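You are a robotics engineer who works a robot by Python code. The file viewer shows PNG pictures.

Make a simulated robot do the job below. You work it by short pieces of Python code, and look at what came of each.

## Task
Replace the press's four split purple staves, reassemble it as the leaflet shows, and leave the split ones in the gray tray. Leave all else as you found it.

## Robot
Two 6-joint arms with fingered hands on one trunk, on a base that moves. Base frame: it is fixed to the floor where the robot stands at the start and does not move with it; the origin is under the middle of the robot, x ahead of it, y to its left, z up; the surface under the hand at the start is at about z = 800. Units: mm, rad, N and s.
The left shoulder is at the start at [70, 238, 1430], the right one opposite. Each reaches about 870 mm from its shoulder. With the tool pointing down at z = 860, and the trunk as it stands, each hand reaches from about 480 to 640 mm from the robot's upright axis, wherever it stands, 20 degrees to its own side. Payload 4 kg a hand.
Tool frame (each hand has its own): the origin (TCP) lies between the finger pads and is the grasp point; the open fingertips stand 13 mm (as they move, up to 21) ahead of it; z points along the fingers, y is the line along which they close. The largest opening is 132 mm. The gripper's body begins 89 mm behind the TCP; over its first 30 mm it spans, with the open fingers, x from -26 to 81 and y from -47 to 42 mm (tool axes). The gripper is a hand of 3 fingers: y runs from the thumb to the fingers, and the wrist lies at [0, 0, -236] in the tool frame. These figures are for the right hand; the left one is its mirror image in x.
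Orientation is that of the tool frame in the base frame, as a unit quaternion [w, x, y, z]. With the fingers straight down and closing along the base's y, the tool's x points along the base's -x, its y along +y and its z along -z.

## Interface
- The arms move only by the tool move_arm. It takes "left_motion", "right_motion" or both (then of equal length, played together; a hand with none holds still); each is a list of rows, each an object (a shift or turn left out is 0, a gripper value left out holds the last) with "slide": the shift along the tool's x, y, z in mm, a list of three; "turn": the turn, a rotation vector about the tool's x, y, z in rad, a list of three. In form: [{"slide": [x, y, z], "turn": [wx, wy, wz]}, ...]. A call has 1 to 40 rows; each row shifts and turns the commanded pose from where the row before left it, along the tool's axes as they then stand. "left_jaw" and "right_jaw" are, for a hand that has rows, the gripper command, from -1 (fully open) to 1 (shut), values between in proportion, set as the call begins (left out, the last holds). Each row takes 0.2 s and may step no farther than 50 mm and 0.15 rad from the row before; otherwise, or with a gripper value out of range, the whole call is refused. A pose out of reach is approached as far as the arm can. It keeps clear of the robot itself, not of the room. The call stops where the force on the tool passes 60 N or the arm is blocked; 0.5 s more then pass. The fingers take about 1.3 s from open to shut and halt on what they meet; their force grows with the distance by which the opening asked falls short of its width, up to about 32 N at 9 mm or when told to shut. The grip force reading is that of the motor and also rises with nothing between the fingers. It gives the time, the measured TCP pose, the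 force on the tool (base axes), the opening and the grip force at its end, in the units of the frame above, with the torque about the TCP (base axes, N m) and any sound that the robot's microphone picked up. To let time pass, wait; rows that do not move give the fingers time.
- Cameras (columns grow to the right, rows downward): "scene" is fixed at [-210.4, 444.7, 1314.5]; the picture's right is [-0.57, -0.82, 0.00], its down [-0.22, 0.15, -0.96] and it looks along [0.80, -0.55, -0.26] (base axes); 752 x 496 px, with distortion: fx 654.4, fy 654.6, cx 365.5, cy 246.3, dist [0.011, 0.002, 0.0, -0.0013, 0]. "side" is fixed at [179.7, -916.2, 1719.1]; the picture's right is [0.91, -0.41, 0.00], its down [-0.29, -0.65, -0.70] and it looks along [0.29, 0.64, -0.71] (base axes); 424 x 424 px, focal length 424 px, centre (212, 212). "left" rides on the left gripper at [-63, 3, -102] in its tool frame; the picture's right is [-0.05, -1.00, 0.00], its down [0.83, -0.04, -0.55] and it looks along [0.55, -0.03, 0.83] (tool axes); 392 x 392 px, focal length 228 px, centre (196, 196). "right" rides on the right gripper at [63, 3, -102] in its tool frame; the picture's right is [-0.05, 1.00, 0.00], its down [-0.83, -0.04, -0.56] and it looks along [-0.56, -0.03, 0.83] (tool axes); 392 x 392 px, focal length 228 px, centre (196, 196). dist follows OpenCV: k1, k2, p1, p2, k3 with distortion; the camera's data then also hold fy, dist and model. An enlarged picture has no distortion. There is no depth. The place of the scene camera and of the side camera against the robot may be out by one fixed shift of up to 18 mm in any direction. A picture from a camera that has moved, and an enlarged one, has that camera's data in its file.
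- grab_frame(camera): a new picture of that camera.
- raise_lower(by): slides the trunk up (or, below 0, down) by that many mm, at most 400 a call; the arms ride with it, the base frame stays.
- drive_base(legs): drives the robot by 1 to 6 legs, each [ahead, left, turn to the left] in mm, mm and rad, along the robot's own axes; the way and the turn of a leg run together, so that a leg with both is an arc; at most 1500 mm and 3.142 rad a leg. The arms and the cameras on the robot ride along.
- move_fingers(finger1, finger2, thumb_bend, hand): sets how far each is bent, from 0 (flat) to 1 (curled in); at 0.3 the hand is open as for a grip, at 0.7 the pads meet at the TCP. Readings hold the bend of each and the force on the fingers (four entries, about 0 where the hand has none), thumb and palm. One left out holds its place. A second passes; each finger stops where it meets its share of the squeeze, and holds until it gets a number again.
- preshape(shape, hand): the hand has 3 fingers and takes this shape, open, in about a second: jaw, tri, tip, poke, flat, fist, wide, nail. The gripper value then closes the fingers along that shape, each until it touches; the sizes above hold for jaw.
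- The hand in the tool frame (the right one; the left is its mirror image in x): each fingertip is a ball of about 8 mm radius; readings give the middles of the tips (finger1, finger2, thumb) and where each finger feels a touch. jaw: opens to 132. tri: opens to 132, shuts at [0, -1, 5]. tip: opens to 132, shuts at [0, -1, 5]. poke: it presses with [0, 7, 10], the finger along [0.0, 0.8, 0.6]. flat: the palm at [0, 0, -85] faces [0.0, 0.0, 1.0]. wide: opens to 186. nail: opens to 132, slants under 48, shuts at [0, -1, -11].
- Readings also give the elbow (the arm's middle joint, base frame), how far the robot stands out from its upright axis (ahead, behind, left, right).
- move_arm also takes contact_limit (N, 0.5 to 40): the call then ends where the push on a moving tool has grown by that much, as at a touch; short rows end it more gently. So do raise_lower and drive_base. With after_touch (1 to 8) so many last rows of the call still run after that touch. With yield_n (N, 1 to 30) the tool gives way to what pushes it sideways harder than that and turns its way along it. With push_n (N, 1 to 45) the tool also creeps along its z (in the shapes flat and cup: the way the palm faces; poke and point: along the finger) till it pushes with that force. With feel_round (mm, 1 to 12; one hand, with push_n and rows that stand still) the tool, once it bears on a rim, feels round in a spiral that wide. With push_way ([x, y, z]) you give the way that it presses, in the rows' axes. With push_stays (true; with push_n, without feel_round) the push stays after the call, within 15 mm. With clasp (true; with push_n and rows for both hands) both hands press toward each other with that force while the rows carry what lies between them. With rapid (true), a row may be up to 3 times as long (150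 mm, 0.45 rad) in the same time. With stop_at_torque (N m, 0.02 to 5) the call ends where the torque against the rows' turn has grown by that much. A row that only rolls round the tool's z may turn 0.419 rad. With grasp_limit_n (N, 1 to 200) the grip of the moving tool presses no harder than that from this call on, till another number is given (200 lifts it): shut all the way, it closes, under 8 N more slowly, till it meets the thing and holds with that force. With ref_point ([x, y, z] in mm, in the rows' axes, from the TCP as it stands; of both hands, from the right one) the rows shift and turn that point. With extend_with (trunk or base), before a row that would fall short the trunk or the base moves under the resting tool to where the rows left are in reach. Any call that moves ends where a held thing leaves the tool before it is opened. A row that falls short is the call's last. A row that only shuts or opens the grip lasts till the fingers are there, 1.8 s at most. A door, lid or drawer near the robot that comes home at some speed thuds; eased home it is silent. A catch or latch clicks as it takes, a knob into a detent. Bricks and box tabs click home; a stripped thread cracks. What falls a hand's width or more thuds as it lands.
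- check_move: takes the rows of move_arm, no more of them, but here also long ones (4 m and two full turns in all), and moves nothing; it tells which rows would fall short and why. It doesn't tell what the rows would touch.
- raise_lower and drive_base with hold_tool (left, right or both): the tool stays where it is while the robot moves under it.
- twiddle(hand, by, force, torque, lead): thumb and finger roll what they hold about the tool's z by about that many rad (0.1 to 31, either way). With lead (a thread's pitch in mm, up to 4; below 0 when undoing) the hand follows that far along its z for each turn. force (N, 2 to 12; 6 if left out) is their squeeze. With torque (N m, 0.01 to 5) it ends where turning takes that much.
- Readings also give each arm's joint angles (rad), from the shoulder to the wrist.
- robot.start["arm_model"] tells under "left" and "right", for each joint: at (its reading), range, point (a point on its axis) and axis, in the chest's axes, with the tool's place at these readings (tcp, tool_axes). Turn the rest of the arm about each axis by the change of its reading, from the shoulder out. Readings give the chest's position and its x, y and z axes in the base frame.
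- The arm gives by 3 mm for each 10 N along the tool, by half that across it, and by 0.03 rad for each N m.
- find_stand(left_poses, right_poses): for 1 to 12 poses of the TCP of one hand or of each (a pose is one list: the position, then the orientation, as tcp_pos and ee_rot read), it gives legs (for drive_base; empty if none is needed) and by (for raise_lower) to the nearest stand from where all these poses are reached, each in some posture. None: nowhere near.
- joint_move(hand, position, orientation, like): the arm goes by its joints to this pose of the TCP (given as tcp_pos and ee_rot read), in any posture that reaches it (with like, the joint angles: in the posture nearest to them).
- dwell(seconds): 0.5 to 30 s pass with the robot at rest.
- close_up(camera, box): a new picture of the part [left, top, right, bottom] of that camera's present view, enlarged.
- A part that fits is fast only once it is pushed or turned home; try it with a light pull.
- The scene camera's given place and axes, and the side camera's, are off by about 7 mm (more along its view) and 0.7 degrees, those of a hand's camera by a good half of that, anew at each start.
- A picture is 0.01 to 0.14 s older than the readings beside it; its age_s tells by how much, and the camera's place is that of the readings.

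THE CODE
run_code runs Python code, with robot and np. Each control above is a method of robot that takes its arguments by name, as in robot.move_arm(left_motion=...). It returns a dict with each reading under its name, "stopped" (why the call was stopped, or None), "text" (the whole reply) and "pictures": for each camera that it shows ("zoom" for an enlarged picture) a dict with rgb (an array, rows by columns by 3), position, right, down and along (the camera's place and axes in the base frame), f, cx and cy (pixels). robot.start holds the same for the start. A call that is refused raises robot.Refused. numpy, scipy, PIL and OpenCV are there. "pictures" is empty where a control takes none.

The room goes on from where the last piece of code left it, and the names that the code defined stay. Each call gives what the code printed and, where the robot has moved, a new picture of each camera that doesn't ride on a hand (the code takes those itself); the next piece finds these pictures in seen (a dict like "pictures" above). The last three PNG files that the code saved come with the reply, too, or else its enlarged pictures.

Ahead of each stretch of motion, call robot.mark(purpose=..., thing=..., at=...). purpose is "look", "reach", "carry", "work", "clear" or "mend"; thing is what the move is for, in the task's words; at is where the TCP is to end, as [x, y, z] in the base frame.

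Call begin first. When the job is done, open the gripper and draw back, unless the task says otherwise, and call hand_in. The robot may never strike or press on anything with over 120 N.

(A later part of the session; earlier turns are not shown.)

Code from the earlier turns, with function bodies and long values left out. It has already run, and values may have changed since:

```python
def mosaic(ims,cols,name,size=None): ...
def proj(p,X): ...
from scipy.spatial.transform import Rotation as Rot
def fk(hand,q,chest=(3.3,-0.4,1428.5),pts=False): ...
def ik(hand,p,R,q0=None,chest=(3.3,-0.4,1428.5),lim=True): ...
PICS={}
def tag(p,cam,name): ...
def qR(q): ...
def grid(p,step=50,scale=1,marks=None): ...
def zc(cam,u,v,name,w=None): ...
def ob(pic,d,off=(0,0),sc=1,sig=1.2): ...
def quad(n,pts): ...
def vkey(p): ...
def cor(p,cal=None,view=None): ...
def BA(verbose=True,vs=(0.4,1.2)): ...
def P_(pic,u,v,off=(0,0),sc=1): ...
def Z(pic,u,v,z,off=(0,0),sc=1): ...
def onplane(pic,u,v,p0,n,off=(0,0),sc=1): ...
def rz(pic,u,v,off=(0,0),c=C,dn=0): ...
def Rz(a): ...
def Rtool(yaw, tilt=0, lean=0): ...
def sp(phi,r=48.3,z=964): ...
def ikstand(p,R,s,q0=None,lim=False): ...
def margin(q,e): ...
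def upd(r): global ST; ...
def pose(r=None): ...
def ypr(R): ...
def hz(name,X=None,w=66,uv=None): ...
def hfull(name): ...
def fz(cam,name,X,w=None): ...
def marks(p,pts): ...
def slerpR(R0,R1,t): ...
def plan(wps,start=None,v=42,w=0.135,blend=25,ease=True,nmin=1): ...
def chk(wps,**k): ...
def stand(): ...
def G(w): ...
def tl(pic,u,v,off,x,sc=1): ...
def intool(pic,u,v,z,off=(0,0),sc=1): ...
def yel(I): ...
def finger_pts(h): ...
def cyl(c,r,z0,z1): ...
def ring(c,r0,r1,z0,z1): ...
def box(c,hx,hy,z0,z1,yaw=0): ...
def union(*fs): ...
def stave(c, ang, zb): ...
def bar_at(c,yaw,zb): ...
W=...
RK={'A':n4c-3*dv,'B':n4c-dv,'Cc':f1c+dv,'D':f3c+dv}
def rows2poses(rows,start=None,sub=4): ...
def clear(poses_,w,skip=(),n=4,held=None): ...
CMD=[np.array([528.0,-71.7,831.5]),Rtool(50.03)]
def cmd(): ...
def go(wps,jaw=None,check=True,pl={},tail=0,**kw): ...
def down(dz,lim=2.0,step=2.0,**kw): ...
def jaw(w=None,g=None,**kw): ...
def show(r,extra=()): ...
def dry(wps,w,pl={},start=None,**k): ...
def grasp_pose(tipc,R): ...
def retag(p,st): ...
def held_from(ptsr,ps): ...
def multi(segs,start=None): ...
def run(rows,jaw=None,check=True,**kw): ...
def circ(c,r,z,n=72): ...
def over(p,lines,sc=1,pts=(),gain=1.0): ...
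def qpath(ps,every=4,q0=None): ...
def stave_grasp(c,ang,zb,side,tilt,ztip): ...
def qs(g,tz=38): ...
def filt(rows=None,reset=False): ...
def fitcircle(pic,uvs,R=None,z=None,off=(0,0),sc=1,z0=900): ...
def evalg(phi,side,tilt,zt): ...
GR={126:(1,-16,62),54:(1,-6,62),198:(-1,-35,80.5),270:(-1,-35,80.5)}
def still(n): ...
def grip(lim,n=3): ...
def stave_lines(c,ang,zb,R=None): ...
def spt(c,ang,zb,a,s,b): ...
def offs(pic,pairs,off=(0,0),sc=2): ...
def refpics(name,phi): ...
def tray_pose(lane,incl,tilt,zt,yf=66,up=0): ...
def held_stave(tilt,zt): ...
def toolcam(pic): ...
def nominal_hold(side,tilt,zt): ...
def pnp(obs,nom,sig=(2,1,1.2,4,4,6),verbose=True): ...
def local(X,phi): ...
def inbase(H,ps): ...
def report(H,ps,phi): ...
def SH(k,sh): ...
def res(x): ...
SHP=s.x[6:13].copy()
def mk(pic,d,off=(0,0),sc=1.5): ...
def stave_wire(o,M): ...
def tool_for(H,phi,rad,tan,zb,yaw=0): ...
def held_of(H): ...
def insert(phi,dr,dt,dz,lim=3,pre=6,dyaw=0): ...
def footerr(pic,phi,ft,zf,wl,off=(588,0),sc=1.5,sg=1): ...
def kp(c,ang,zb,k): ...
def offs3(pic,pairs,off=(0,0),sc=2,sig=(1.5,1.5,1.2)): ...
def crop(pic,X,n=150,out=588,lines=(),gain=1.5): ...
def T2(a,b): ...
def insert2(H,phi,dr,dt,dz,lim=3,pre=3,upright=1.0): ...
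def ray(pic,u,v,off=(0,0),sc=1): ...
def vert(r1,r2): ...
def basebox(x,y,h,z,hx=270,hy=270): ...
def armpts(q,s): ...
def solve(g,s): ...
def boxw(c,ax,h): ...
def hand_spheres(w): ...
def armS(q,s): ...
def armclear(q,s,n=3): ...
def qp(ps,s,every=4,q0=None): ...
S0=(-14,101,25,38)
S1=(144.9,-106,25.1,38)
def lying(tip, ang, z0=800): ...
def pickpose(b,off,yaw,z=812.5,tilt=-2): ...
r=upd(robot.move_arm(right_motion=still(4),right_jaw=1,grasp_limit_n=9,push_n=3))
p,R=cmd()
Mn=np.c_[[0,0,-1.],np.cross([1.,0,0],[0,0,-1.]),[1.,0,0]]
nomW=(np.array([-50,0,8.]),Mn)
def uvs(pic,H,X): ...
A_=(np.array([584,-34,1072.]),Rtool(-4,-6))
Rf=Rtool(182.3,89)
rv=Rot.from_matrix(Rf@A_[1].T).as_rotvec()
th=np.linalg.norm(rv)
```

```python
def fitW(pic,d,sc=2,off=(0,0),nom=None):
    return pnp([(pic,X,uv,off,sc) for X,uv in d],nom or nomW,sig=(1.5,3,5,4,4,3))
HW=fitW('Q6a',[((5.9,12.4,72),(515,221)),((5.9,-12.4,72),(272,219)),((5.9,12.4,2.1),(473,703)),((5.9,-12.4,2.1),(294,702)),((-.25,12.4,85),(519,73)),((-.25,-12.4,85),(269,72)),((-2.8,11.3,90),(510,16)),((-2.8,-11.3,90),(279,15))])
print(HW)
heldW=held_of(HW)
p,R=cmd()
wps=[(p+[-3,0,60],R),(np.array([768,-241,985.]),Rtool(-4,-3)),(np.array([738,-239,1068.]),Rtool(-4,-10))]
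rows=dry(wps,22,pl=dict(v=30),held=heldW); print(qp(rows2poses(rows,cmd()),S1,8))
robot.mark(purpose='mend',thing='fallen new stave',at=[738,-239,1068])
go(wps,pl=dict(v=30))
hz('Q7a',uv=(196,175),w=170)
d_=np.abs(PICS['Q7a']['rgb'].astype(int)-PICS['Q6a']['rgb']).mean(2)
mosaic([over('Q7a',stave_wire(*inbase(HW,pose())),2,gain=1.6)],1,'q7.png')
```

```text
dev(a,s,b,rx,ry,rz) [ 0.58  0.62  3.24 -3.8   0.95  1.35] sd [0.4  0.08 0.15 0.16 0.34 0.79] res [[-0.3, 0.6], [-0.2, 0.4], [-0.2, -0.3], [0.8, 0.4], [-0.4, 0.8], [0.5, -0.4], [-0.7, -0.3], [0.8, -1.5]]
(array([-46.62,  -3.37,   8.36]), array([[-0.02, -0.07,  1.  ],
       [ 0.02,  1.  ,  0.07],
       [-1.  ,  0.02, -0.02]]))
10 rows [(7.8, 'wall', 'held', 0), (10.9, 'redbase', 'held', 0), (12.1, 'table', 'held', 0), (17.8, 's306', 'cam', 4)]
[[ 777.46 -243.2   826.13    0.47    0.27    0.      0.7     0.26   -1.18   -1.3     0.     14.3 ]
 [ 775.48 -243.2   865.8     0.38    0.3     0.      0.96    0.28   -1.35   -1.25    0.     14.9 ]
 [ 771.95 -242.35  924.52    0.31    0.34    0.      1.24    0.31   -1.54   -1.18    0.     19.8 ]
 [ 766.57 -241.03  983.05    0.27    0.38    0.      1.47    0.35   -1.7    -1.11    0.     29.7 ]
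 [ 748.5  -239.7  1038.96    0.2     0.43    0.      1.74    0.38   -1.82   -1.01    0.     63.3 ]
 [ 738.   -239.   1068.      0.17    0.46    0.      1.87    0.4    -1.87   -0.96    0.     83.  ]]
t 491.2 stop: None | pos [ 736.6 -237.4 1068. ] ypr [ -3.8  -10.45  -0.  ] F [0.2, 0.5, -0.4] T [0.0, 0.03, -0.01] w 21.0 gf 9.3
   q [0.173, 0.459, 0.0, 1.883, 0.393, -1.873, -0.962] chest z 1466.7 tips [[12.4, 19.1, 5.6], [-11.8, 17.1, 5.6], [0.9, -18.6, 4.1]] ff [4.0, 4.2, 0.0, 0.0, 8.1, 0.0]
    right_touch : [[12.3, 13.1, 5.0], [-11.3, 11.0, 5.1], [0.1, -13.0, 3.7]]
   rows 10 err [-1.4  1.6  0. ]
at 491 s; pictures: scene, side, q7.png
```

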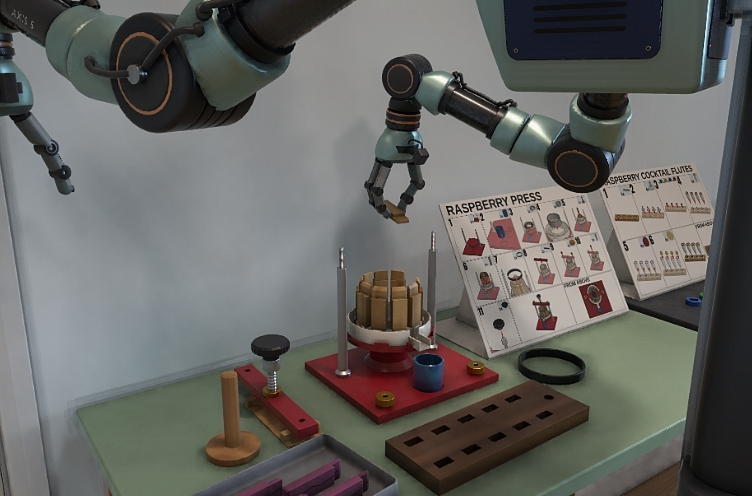

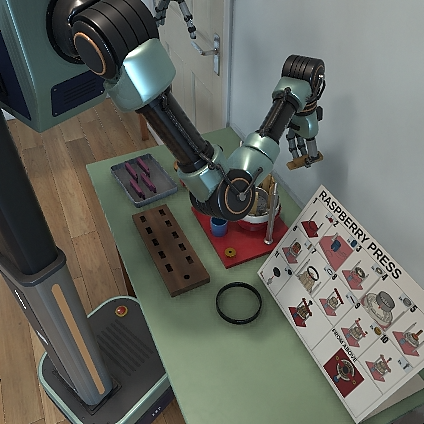

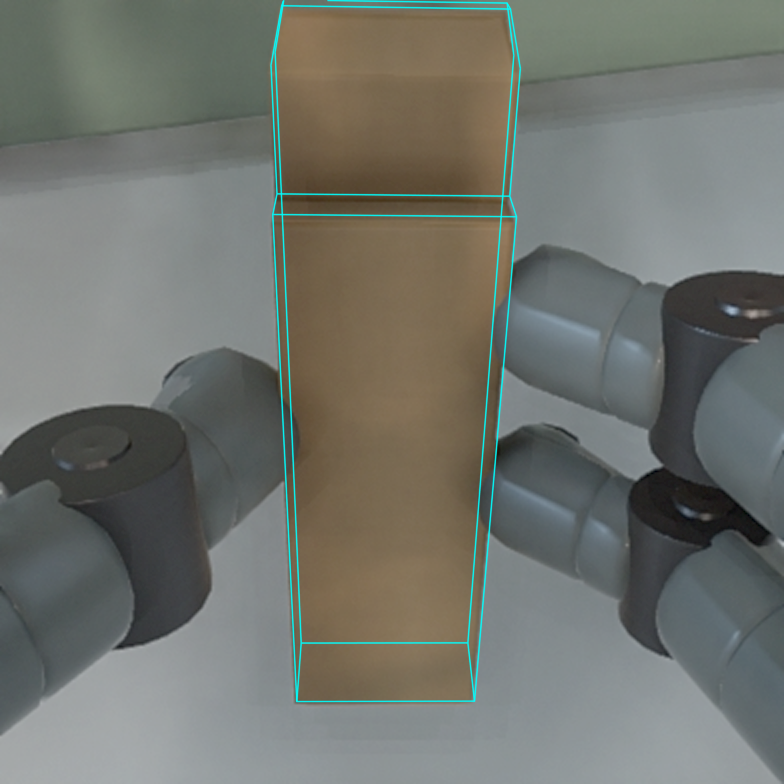

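```python
x0,y0,h0=ST['robot x, y, heading']; D_=np.array([-12-x0,98-y0,0]); d=Rz(-np.degrees(h0))@D_; print(d)
p,R=pose(); print(clear([(p+D_*t,R) for t in np.linspace(0,1,40)],22,held=heldW))
robot.mark(purpose='mend',thing='fallen new stave',at=list(map(float,p+D_)))
r=upd(robot.drive_base(legs=[[float(d[0]),float(d[1]),0.0]])); show(r); filt(reset=True)
print(ST['robot x, y, heading'],ST['chest position'],r['stopped'])
x0,y0,h0=ST['robot x, y, heading']; S0=(x0,y0,np.degrees(h0),ST['chest position'][2]-1428.5)
slot=np.r_[RK['D'][:2],0]
def rack_pose(H,slot,zb,ang=182.3,d=(0,0)):
    M=Rz(ang); R=M@H[1].T; return np.r_[slot[:2],zb]+[d[0],d[1],0]-R@H[0],R
gW=rack_pose(HW,slot,836); print(gW[0],ypr(gW[1]))
A_=cmd(); rv=Rot.from_matrix(gW[1]@A_[1].T).as_rotvec(); th=np.linalg.norm(rv); print(rv,th)
rv_=rv if rv[0]<0 else -rv/th*(2*np.pi-th)
Rr=lambda f: Rot.from_rotvec(rv_*f).as_matrix()@A_[1]
wps=[(np.array([505,-65,1030.]),Rr(.15)),(np.array([450,-115,980.]),Rr(.45)),(gW[0]+[4,20,35],Rr(.8)),gW]
rows=dry(wps,22,pl=dict(v=35,w=.125),held=heldW); print(qp(rows2poses(rows,cmd()),S0,12))
print(robot.check_move(right_motion=rows)['text'][:400])
print(clear([rack_pose(HW,slot,z) for z in (806,812)],22,skip=()))
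```

```text
[-55.43 251.11   0.  ]
[(18.2, 'postL', 'f2tip', 27), (40.2, 'leaflet', 'th', 0), (47.9, 'wall', 'held', 0), (50.9, 'postR', 'held', 2)]
t 493.2 stop: None | pos [ 584.6  -37.5 1065.7] ypr [ -3.93 -10.09  -0.23] F [1.2, 0.0, 0.4] T [0.01, 0.02, -0.03] w 21.3 gf 8.7
   q [0.175, 0.459, 0.0, 1.88, 0.393, -1.873, -0.963] chest z 1466.0 tips [[12.4, 19.1, 5.6], [-11.8, 17.1, 5.6], [0.4, -19.6, 3.8]] ff [4.5, 4.4, 0.0, 0.1, 8.8, 0.0]
    right_touch : [[12.0, 12.7, 4.6], [-10.9, 11.2, 5.3], [0.2, -12.9, 4.2]]
[-16.2, 101.3, 0.436] [-6.1, 95.8, 1466.0] None
[ 410.   -186.72  882.87] [-102.38   86.08  -76.67]
[ 2.31 -0.12 -1.96] 3.032857614893312
28 rows [(12.6, 'rack', 'held', 112), (32.7, 'postL', 'held', 0), (36.3, 'table', 'held', 112), (82.8, 'redbase', 'held', 112)]
[[ 584.6   -37.5  1065.7     0.18    0.48    0.      1.84    0.42   -1.85   -0.97    0.    236.7 ]
 [ 537.36  -53.82 1044.51    0.06    0.35    0.      1.96    0.1    -1.93   -1.24    0.    241.8 ]
 [ 495.35  -73.78 1021.23   -0.09    0.13    0.      2.02   -0.37   -1.86   -1.65    0.    254.4 ]
 [ 474.52  -92.72 1002.29   -0.22   -0.04    0.      1.98   -0.76   -1.63   -1.95    0.    268.6 ]
 [ 453.73 -111.64  983.34   -0.37   -0.14    0.      1.91   -1.07   -1.35   -2.07    0.    238.7 ]
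 [ 440.38 -128.83  963.39   -0.48   -0.14    0.      1.78   -1.36   -1.14   -2.05    0.    184.  ]
 [ 428.69 -145.62  943.22   -0.55   -0.08    0.      1.61   -1.67   -1.02   -1.95    0.    140.5 ]
 [ 417.   -162.41  923.05   -0.59    0.01    0.      1.42   -1.99   -1.     -1.83    0.     93.2 ]
 [ 412.31 -175.17  903.09   -0.57    0.11    0.      1.2    -2.28   -1.03   -1.75    0.     60.7 ]
 [ 410.26 -185.39  885.19   -0.53    0.2     0.      1.     -2.53   -1.08   -1.72    0.     46.5 ]]
right hand would fall short: row 12, 13, 14, 15, 16, 17, 18, 19, 20, 21, 22, 23, 24, 25, 26, 27 (row 12: the arm would meet the robot's body; short by 8.0 mm and 0.087 rad; another posture of the arm reaches the last pose; with extend_with the robot looks for a place from which the rows are in reach)
right fingertips at the last pose, as now bent (base frame): [[413.0, -202.0, 898.0], [413.0, -202
[(6.7, 'rack', 'f2', 0), (7.6, 'table', 'box', 0), (83.2, 'redbase', 'f2tip', 0), (95.3, 'cup', 'thtip', 0)]
at 493 s; pictures: scene, side
```

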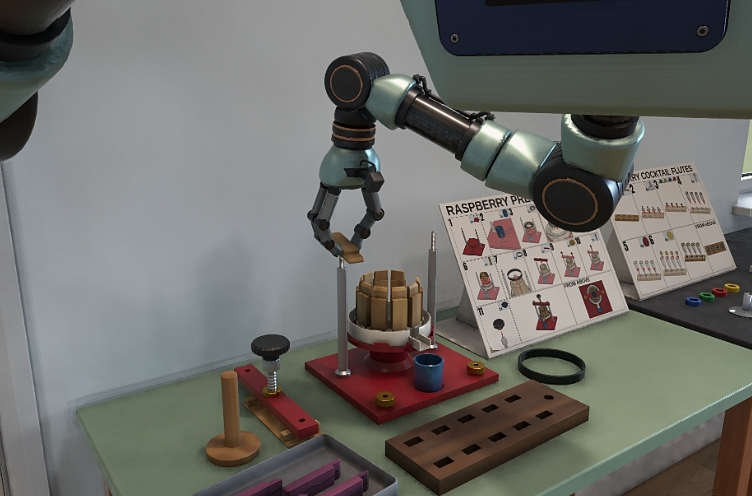

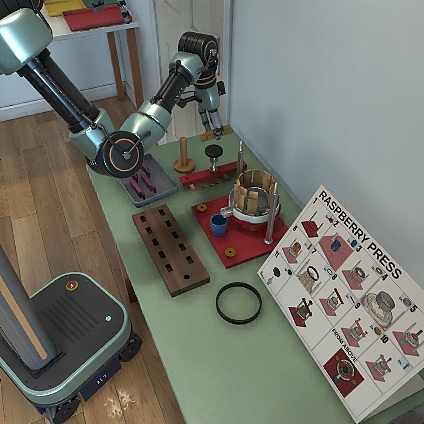

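```python
wps=[(np.array([505,-105,1030.]),Rr(.15)),(np.array([468,-200,975.]),Rr(.45)),(gW[0]+[8,-22,30],Rr(.78)),gW]
rows=dry(wps,22,pl=dict(v=35,w=.125),held=heldW); print(qp(rows2poses(rows,cmd()),S0,12))
t=robot.check_move(right_motion=rows)['text']; print(t[:400])
if 'fall short' not in t:
    robot.mark(purpose='mend',thing='fallen new stave',at=list(map(float,gW[0])))
    run(rows)
    hz('Q8a',uv=(196,175),w=170); X=np.r_[slot[:2],835]
    fz('scene','Q8s',X,60); fz('side','Q8d',X,45)
    SL=[np.array([np.r_[slot[:2],824.2]+Rz(2.3)@[a*6.9,b*13.5,0] for a,b in [(1,1),(1,-1),(-1,-1),(-1,1),(1,1)]])]
    L=stave_wire(*inbase(HW,pose()))+SL
    mosaic([over('Q8a',L,1.6,gain=1.5),over('Q8s',L,1.2,gain=1.5),over('Q8d',L,1.5,gain=1.5)],3,'q8.png')
```

```text
28 rows [(12.6, 'rack', 'held', 112), (32.6, 'postL', 'held', 1), (36.3, 'table', 'held', 112), (72.3, 'cup', 'held', 67)]
[[ 584.6   -37.5  1065.7     0.18    0.48    0.      1.84    0.42   -1.85   -0.97    0.    236.7 ]
 [ 537.36  -77.56 1044.51    0.02    0.46    0.      1.97    0.22   -1.9    -1.19    0.    239.  ]
 [ 498.51 -121.67 1020.35   -0.16    0.36    0.      2.04   -0.14   -1.86   -1.52    0.    242.4 ]
 [ 484.49 -157.66  999.51   -0.29    0.25    0.      2.01   -0.48   -1.68   -1.82    0.    243.6 ]
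 [ 470.46 -193.48  978.68   -0.43    0.2     0.      1.93   -0.77   -1.42   -1.96    0.    235.7 ]
 [ 453.82 -202.47  957.39   -0.53    0.11    0.      1.79   -1.13   -1.18   -2.      0.    173.2 ]
 [ 436.6  -205.48  935.99   -0.58    0.09    0.      1.6    -1.53   -1.03   -1.9     0.    132.1 ]
 [ 419.75 -208.08  914.76   -0.6     0.11    0.      1.37   -1.92   -1.     -1.75    0.     85.8 ]
 [ 414.2  -198.27  898.62   -0.57    0.15    0.      1.16   -2.26   -1.04   -1.7     0.     57.3 ]
 [ 410.48 -188.05  884.68   -0.53    0.2     0.      0.99   -2.53   -1.09   -1.71    0.     46.1 ]]
every row is in reach
right fingertips at the last pose, as now bent (base frame): [[413.0, -202.0, 899.0], [413.0, -202.0, 875.0], [411.0, -164.0, 884.0]]
t 499.2 stop: None | pos [ 407.9 -182.8  885.5] ypr [-104.67   85.97  -74.36] F [0.3, -0.3, -0.7] T [0.02, -0.01, 0.04] w 21.5 gf 9.3
   q [-0.552, 0.195, 0.0, 1.011, -2.559, -1.087, -1.737] chest z 1466.5 tips [[12.3, 17.7, 4.4], [-11.8, 17.1, 5.6], [0.4, -19.6, 3.8]] ff [4.2, 4.6, 0.1, 0.0, 8.8, 0.0]
    right_touch : [[11.0, 13.0, 4.7], [-11.2, 11.2, 4.5], [0.1, -13.3, 4.4]]
   rows 28 err [-2.09  3.92  2.63]
  !! far from commanded [-2.09  3.92  2.63]
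at 499 s; pictures: scene, side
```

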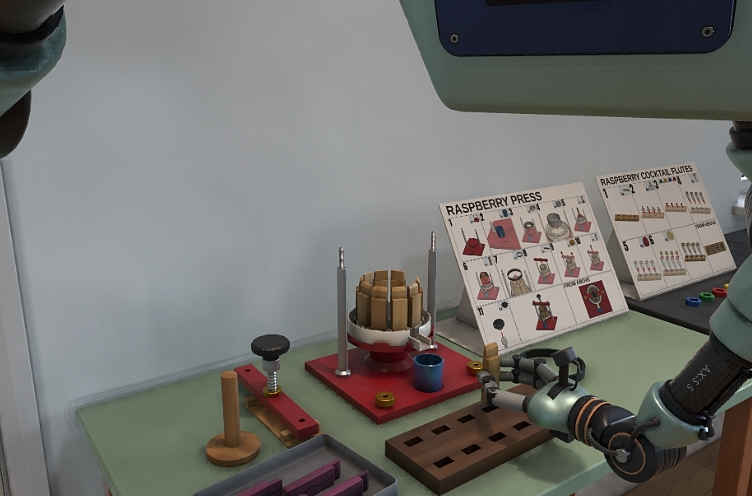

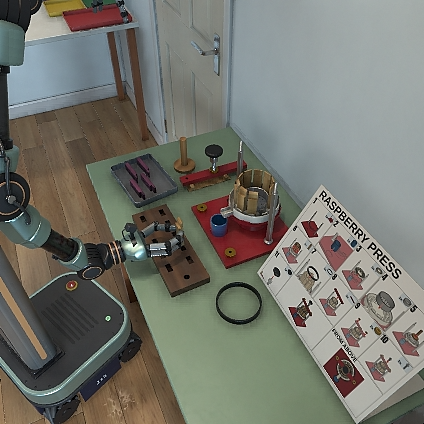

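View /workdir/runs/start0/q8.png

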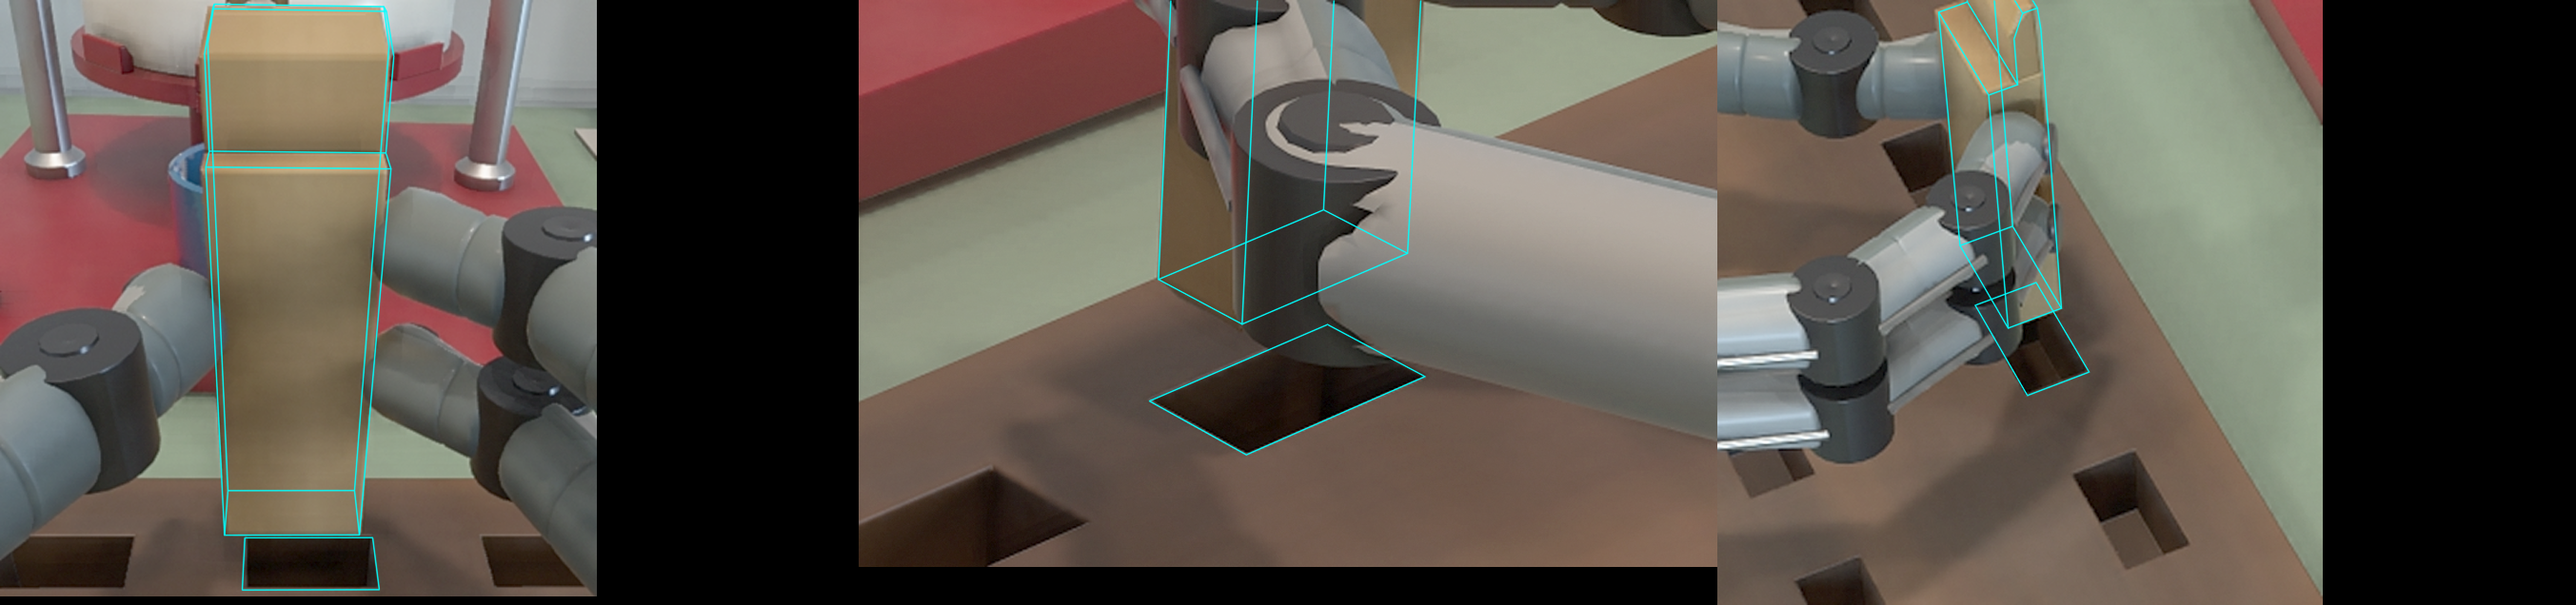

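```python
g1=rack_pose(HW,slot,827.5,d=(-.4,0))
go([g1],pl=dict(v=5,ease=False))
hz('Q9a',uv=(196,245),w=70); X=np.r_[slot[:2],828]
fz('scene','Q9s',X,40); fz('side','Q9d',X,30)
o,M=inbase(HW,pose()); print(o-np.r_[slot[:2],0],np.degrees(Rot.from_matrix(M@Rz(182.3).T).as_rotvec()))
L=stave_wire(o,M)+SL
mosaic([over('Q9a',L,1.6,gain=1.5),over('Q9s',L,1.1,gain=1.5),over('Q9d',L,1.4,gain=1.5)],3,'q9.png')
```

```text
t 500.1 stop: None | pos [ 409.2 -188.4  875.8] ypr [-97.48  85.91 -81.54] F [-0.2, -0.2, 0.5] T [0.02, -0.04, -0.03] w 21.5 gf 9.1
   q [-0.497, 0.195, 0.0, 0.904, -2.583, -1.134, -1.7] chest z 1466.5 tips [[12.3, 17.7, 4.4], [-11.8, 17.1, 5.6], [0.4, -19.6, 3.8]] ff [4.2, 4.6, 0.0, 0.0, 8.9, 0.1]
    right_touch : [[12.1, 12.9, 5.2], [-11.2, 10.9, 5.5], [-0.3, -13.4, 4.0]]
   rows 3 err [-0.4  -1.68  1.43]
[ -0.55  -1.86 828.97] [-0.23 -0.31  0.04]
at 500 s; pictures: scene, side
```

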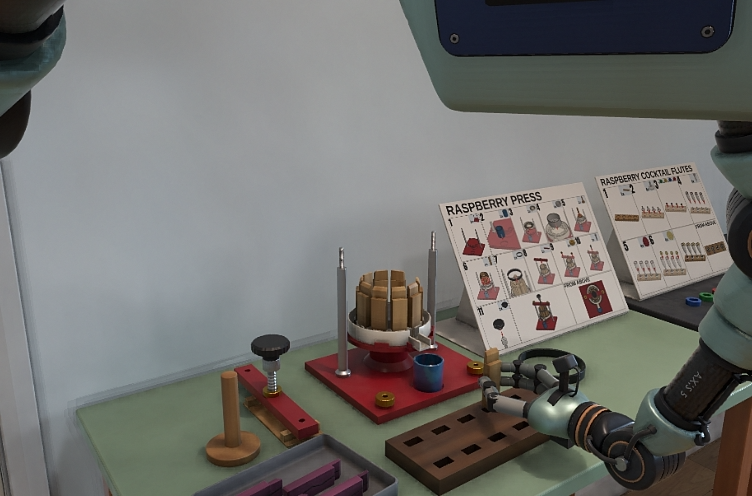

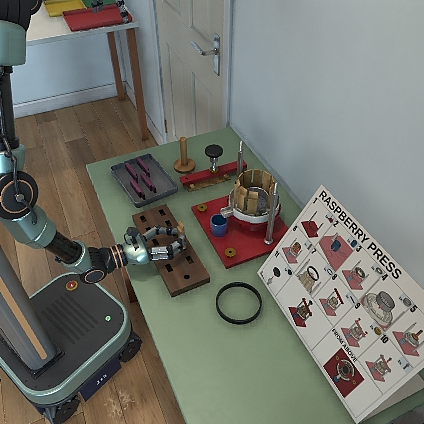

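View /workdir/runs/start0/q9.png

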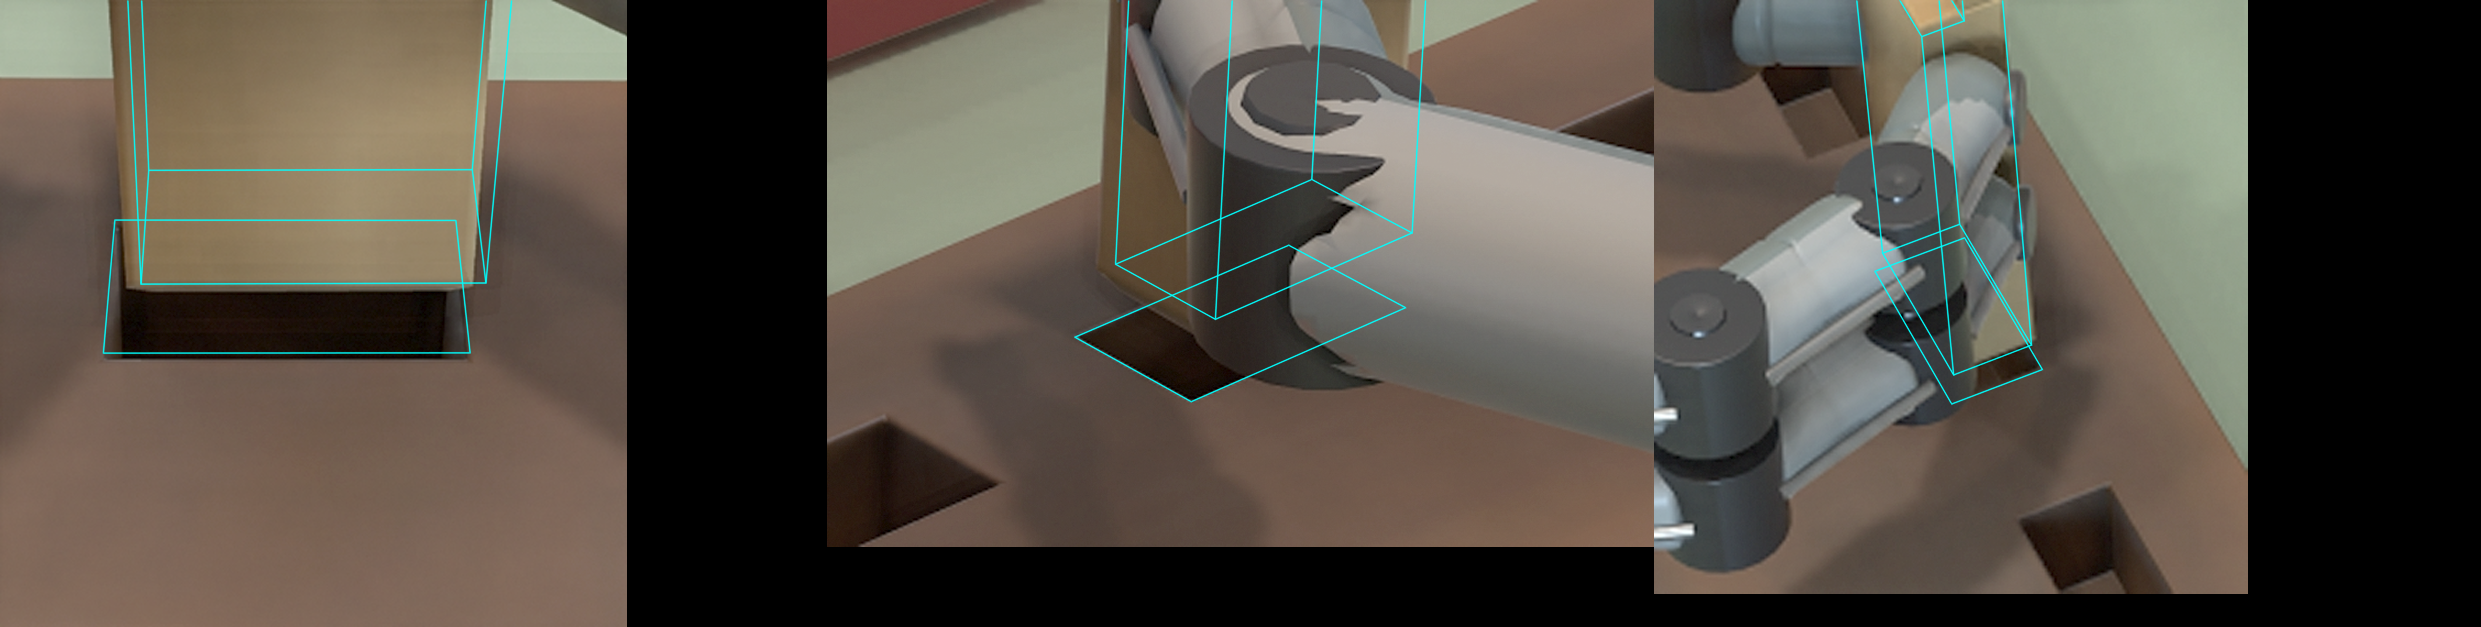

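```python
p,R=cmd(); p2=p+[-.1,.75,0]
rows=multi([([(p2+[0,0,-3],R)],dict(v=4,ease=False)),([(p2+[0,0,-22.5],R)],dict(v=3.5,ease=False))])
r=upd(robot.move_arm(right_motion=rows,contact_limit=2.5)); show(r)
if r['stopped']: CMD[0]=np.r_[p2[:2],pose()[0][2]]; filt()
else: filt(rows)
o,M=inbase(HW,pose()); print(o-np.r_[slot[:2],0])
hz('Q10a',uv=(196,190),w=190); fz('scene','Q10s',np.r_[slot[:2],850],110)
mosaic([over('Q10a',[],1.8,gain=1.5),over('Q10s',[],1.3,gain=1.5)],2,'q10.png')
```

```text
t 502.0 stop: None | pos [ 408.9 -185.7  852.6] ypr [-97.6   85.99 -81.34] F [-0.3, -1.0, -0.6] T [0.0, 0.0, -0.01] w 21.5 gf 8.6
   q [-0.379, 0.176, 0.0, 0.674, -2.635, -1.23, -1.634] chest z 1466.5 tips [[12.3, 17.7, 4.4], [-11.8, 17.1, 5.6], [0.4, -19.6, 3.8]] ff [4.1, 4.6, 0.1, 0.0, 8.9, 0.0]
    right_touch : [[12.1, 12.9, 5.1], [-10.9, 10.6, 5.4], [0.5, -12.5, 3.6]]
[ -0.85   0.91 805.77]
at 502 s; pictures: scene, side, q10.png
```

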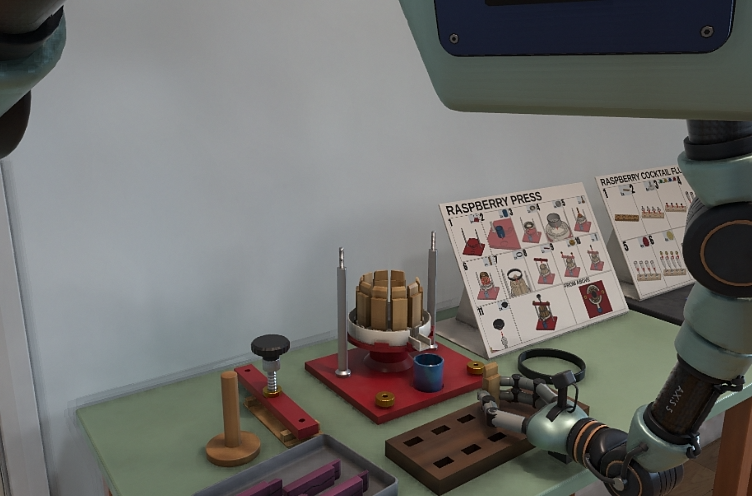

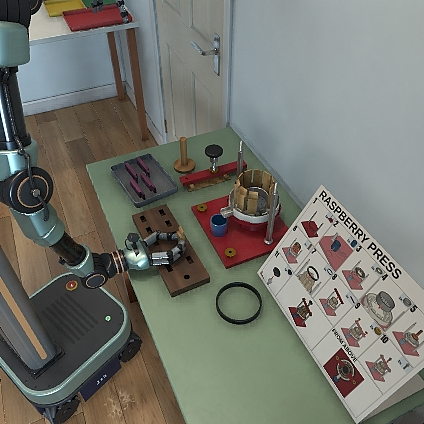

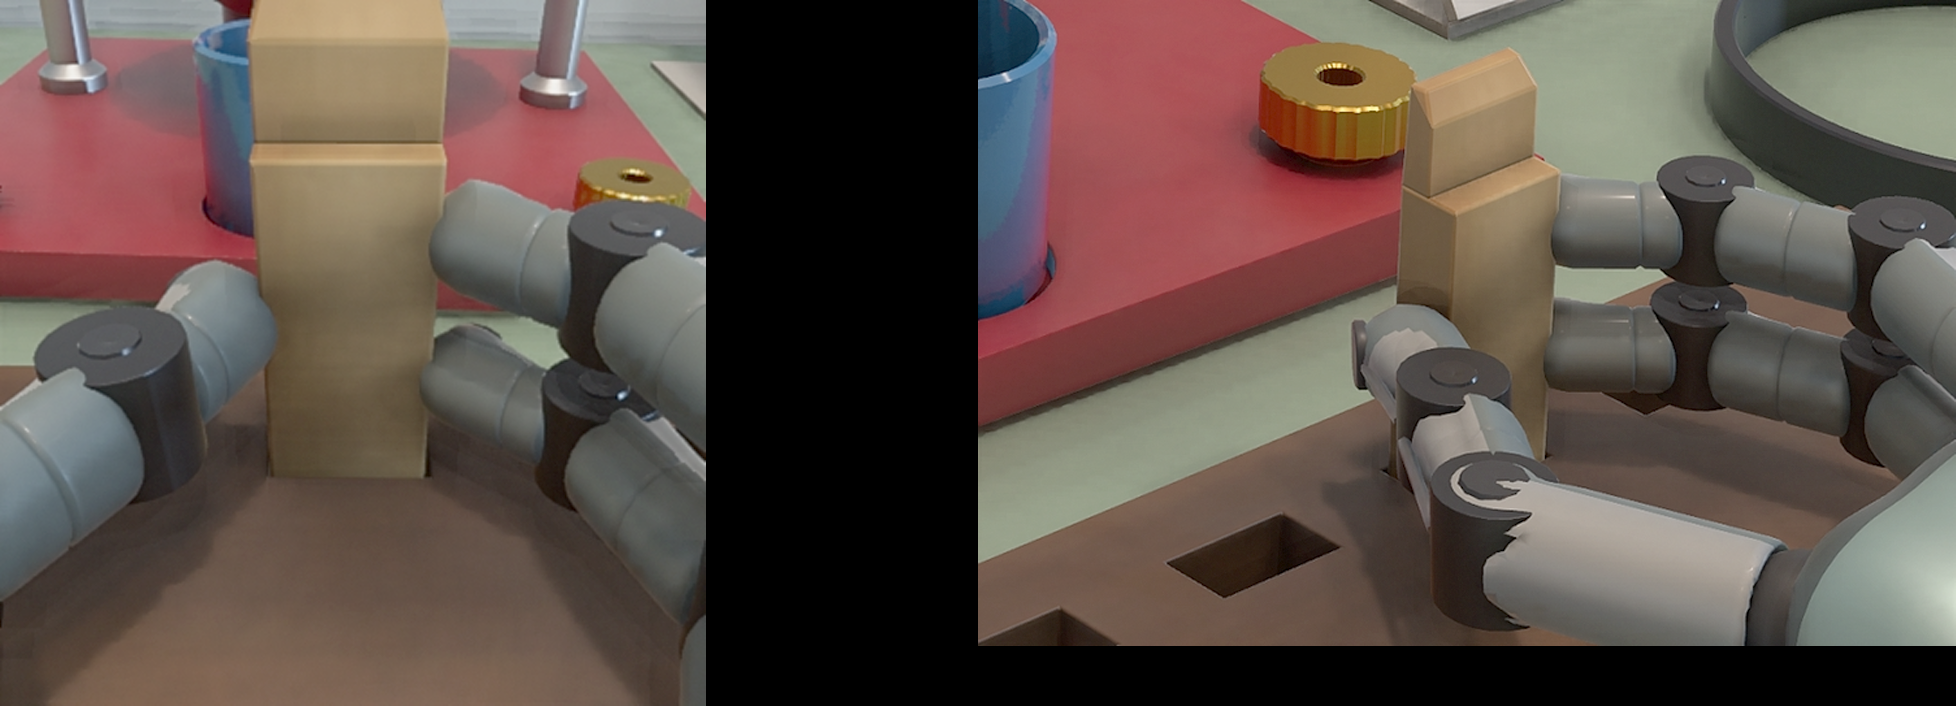

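```python
W['new4']=stave(slot,182.3,805)
GR[270]=(-1,-33,64.5)
gA=stave_grasp(slot,182.3,805,*GR[270]); print(gA[0],ypr(gA[1]))
hovA=(gA[0]+[0,0,0]-gA[1][:,2]*42,gA[1])
A_=cmd(); rv=Rot.from_matrix(gA[1]@A_[1].T).as_rotvec(); th=np.linalg.norm(rv); print(rv,th)
Rr=lambda f: Rot.from_rotvec(rv*f).as_matrix()@A_[1]
wps=[(A_[0]+[-22,-2,22],Rr(0.0)),(np.array([392,-205,920.]),Rr(.25)),(np.array([410,-195,935.]),Rr(.65)),(hovA[0]+[0,0,8],Rr(.93)),hovA]
rows=dry(wps,42,pl=dict(v=30,w=.14)); print(qp(rows2poses(rows,cmd()),S0,8))
t=robot.check_move(right_motion=rows)['text']; print(t[:400])
print(clear([(gA[0]-gA[1][:,2]*t_,gA[1]) for t_ in np.linspace(42,0,12)],30))
```

```text
[ 417.51 -183.73  873.53] [-87.7 -33.    0. ]
[-1.61  1.58  0.83] 2.4078523915627454
20 rows [(6.9, 'table', 'box', 0), (7.1, 'rack', 'f2', 0), (7.7, 'new4', 'f1tip', 0), (74.1, 'cup', 'f1tip', 80)]
[[ 409.14 -186.41  852.61   -0.37    0.18    0.      0.66   -2.63   -1.23   -1.63    0.     16.7 ]
 [ 388.21 -190.83  880.94   -0.61    0.22    0.      1.05   -2.56   -1.04   -1.77    0.     57.2 ]
 [ 390.05 -198.35  901.81   -0.82    0.34    0.      1.42   -2.38   -0.72   -2.07    0.    119.9 ]
 [ 392.75 -204.06  919.5    -0.97    0.5     0.      1.69   -1.94   -0.49   -2.57    0.    174.5 ]
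 [ 397.66 -201.86  924.72   -1.04    0.67    0.      1.87   -1.18   -0.43   -3.35    0.    215.3 ]
 [ 402.74 -199.03  928.96   -1.04    0.83    0.      2.     -0.49   -0.57   -4.03    0.    233.8 ]
 [ 407.83 -196.21  933.19   -0.96    0.92    0.      2.08   -0.06   -0.8    -4.5     0.    235.2 ]
 [ 411.52 -187.11  930.78   -0.76    0.78    0.      2.09    0.16   -1.13   -4.98    0.    230.6 ]
 [ 414.18 -173.34  923.42   -0.52    0.52    0.      2.01    0.07   -1.48   -5.41    0.    224.9 ]
 [ 416.41 -161.8   915.16   -0.34    0.3     0.      1.87   -0.17   -1.69   -5.74    0.    214.1 ]
 [ 416.59 -160.87  908.75   -0.26    0.23    0.      1.77   -0.31   -1.75   -5.87    0.    198.  ]]
right hand would fall short: row 8, 9, 10, 11, 12, 13, 14, 15, 16, 17, 18, 19 (row 8: joint 6 at its end (1 is at the shoulder); short by 4.0 mm and 0.105 rad; another posture of the arm reaches the last pose; with extend_with the robot looks for a place from which the rows are in reach)
right fingertips at the last pose, as now bent (base frame): [[434.0, -154.0, 898.0], [434.0, -174.0, 911.0], [
[(9.2, 'new4', 'f2tip', 7), (30.8, 'rack', 'f1tip', 11), (54.5, 'table', 'f1tip', 11), (57.5, 'cup', 'f1', 11)]
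at 502 s; pictures: scene, side
```

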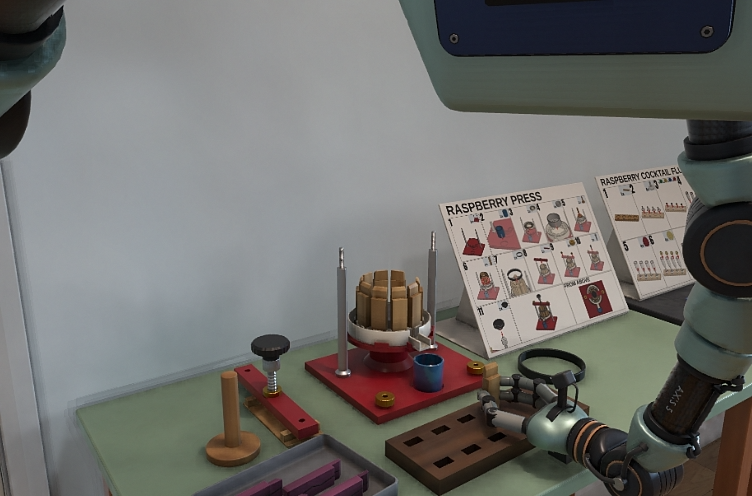

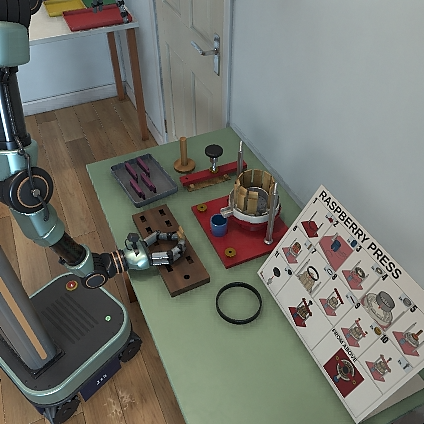

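```python
def fks(q,s=None):
    s=s or S0; T,RR=fk('right',q,np.array([3.3,0,1428.5+s[3]])); M=Rz(s[2]); return M@T+[s[0],s[1],0],M@RR
a_=(A_[0]+[-22,-4,30],A_[1]); qa,_=ikstand(*a_,S0,q0=ST['right_joint angles']); qb,_=ikstand(*hovA,S0,q0=[-.26,.23,0,1.77,-.31,-1.75,.41]); print(qa,qb)
mid=[]
for f in (.2,.4,.6,.8):
    pp,RR=fks(qa+(qb-qa)*f); print(pp,ypr(RR)); mid.append((pp,RR))
tc=[(388,-215,905),(395,-222,925),(405,-205,932),(413,-178,925)]
wps=[a_]+[(np.array(c_,float),m_[1]) for c_,m_ in zip(tc,mid)]+[hovA]
rows=dry(wps,42,pl=dict(v=30,w=.14)); print(qp(rows2poses(rows,cmd()),S0,8))
print(clear(rows2poses(rows,cmd())[12:],42))
t=robot.check_move(right_motion=rows)['text']; print(t[:400])
```

```text
[-0.56  0.19  0.    0.96 -2.57 -1.14 -1.71] [-0.26  0.23  0.    1.77 -0.31 -1.75  0.41]
[ 435.57 -247.82  948.03] [ 54.78  48.81 105.67]
[ 441.93 -293.99  970.27] [41.31  3.62 97.22]
[ 430.98 -300.73  952.37] [ 16.7  -36.04  79.42]
[ 421.43 -253.97  920.47] [-41.02 -52.26  31.46]
31 rows [(-7.7, 'new4', 'f2', 68), (6.9, 'table', 'box', 0), (7.1, 'rack', 'f2', 0), (74.1, 'cup', 'f1tip', 124)]
[[ 409.14 -186.41  852.61   -0.37    0.18    0.      0.66   -2.63   -1.23   -1.63    0.     16.7 ]
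 [ 388.08 -192.23  883.21   -0.53    0.18    0.      0.92   -2.56   -1.18   -1.65    0.     39.1 ]
 [ 387.49 -200.31  891.62   -0.47    0.14    0.      0.84   -2.47   -1.31   -1.46    0.     25.1 ]
 [ 387.76 -208.23  898.84   -0.42    0.11    0.      0.8    -2.36   -1.39   -1.28    0.     17.1 ]
 [ 388.43 -215.07  905.93   -0.39    0.08    0.      0.83   -2.24   -1.43   -1.13    0.     15.5 ]
 [ 390.62 -217.62  912.47   -0.36    0.05    0.      0.86   -2.12   -1.47   -0.97    0.     16.3 ]
 [ 392.9  -219.9   918.99   -0.35    0.03    0.      0.94   -2.     -1.48   -0.83    0.     25.1 ]
 [ 395.34 -220.97  924.88   -0.35    0.01    0.      1.05   -1.86   -1.48   -0.72    0.     41.2 ]
 [ 398.65 -215.79  927.55   -0.32   -0.02    0.      1.13   -1.73   -1.5    -0.6     0.     58.7 ]
 [ 402.04 -210.04  929.93   -0.31   -0.03    0.      1.24   -1.59   -1.52   -0.5     0.     67.8 ]
 [ 405.35 -203.53  931.41   -0.3    -0.04    0.      1.35   -1.44   -1.54   -0.39    0.     91.1 ]
 [ 408.3  -193.87  929.11   -0.27   -0.04    0.      1.44   -1.27   -1.59   -0.28    0.    116.5 ]
 [ 411.22 -184.    926.55   -0.26   -0.02    0.      1.53   -1.09   -1.63   -0.15    0.    147.1 ]
 [ 413.59 -175.2   922.34   -0.25    0.03    0.      1.62   -0.88   -1.68   -0.01    0.    177.1 ]
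 [ 415.07 -168.12  915.63   -0.24    0.11    0.      1.7    -0.61   -1.74    0.17    0.    206.5 ]
 [ 416.33 -162.11  909.92   -0.26    0.2     0.      1.76   -0.36   -1.75    0.37    0.    198.9 ]]
[(-7.7, 'new4', 'f2', 56), (16.6, 'rack', 'f2', 23), (30.8, 'table', 'wrist', 13), (74.1, 'cup', 'f1tip', 112)]
every row is in reach
right fingertips at the last pose, as now bent (base frame): [[434.0, -154.0, 897.0], [434.0, -174.0, 911.0], [397.0, -165.0, 905.0]]
at 502 s; pictures: scene, side
```

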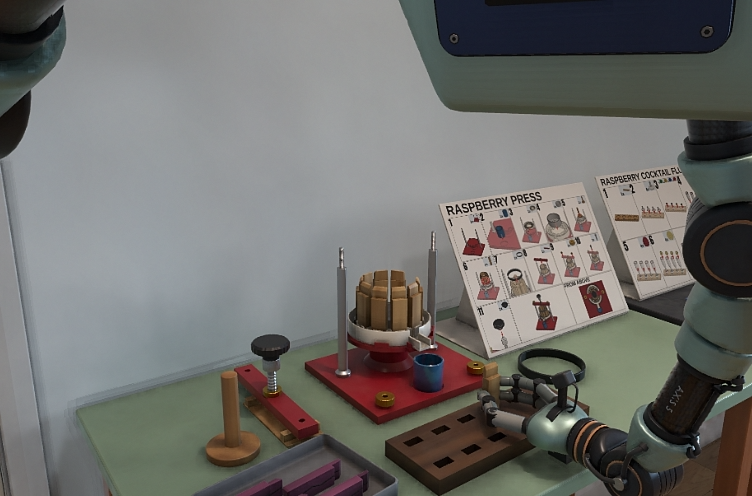

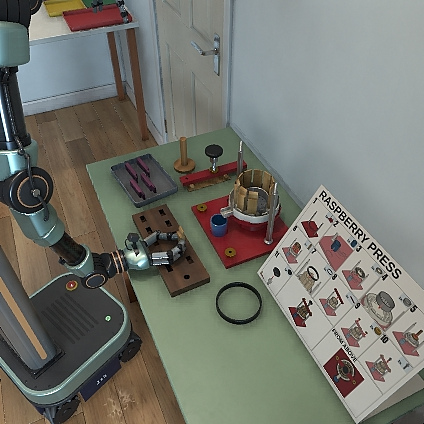

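```python
tc=[(398,-222,940),(408,-238,968),(412,-225,966),(415,-190,940)]
wps=[a_]+[(np.array(c_,float),m_[1]) for c_,m_ in zip(tc,mid)]+[hovA]
rows=dry(wps,42,pl=dict(v=30,w=.145)); Q_=qp(rows2poses(rows,cmd()),S0,8); print(Q_[:,4].min(),Q_[:,-1].min())
c_=clear(rows2poses(rows,cmd())[10:],42); print(c_)
t=robot.check_move(right_motion=rows)['text']; print(t[:200])
if 'fall short' not in t and c_[0][0]>8:
    robot.mark(purpose='clear',thing='new stave',at=list(map(float,a_[0])))
    jaw(42)
    robot.mark(purpose='reach',thing='new stave',at=list(map(float,gA[0])))
    run(rows)
    hz('Q11a',np.r_[slot[:2],868],110); fz('scene','Q11s',np.r_[slot[:2],870],100); fz('side','Q11d',np.r_[slot[:2],870],60)
    L=stave_lines(slot,182.3,805)
    mosaic([over('Q11a',L,1.6,gain=1.5),over('Q11s',L,1.1,gain=1.5),over('Q11d',L,1.4,gain=1.5)],3,'q11.png')
```

```text
30 rows [(6.9, 'table', 'box', 0), (7.1, 'rack', 'f2', 0), (7.7, 'new4', 'f1tip', 0), (74.1, 'cup', 'f1tip', 120)]
0.009724491910443778 16.7
[(12.4, 'new4', 'f2', 51), (37.3, 'rack', 'f2', 0), (38.6, 'table', 'box', 0), (74.1, 'cup', 'f1tip', 110)]
every row is in reach
right fingertips at the last pose, as now bent (base frame): [[434.0, -154.0, 898.0], [434.0, -174.0, 911.0], [397.0, -165.0, 905.0]]
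t 503.2 stop: None | pos [ 408.6 -185.8  852.3] ypr [-98.83  85.98 -80.28] F [-0.7, 0.1, 1.3] T [0.03, -0.06, 0.0] w 41.2 gf 0.0
   q [-0.379, 0.176, 0.0, 0.672, -2.635, -1.23, -1.634] chest z 1466.5 tips [[11.6, 28.7, 6.1], [-12.3, 29.3, 5.0], [0.1, -30.0, 4.3]] ff [0.0, 0.0, 0.0, 0.1, 0.0, 0.1]
    right_mean force : [0.15, -0.15, 0.35]
t 509.6 stop: None | pos [ 416.  -162.5  910. ] ypr [-87.48 -33.04   0.24] F [-0.3, 0.1, 0.1] T [-0.02, 0.0, 0.02] w 41.1 gf 0.2
   q [-0.271, 0.213, 0.0, 1.784, -0.321, -1.751, 0.405] chest z 1467.0 tips [[11.6, 28.7, 6.1], [-12.3, 29.3, 5.0], [0.1, -30.0, 4.3]] ff [0.1, 0.0, 0.0, 0.1, 0.0, 0.0]
   rows 30 err [-0.44 -1.82  1.35]
at 510 s; pictures: scene, side
```

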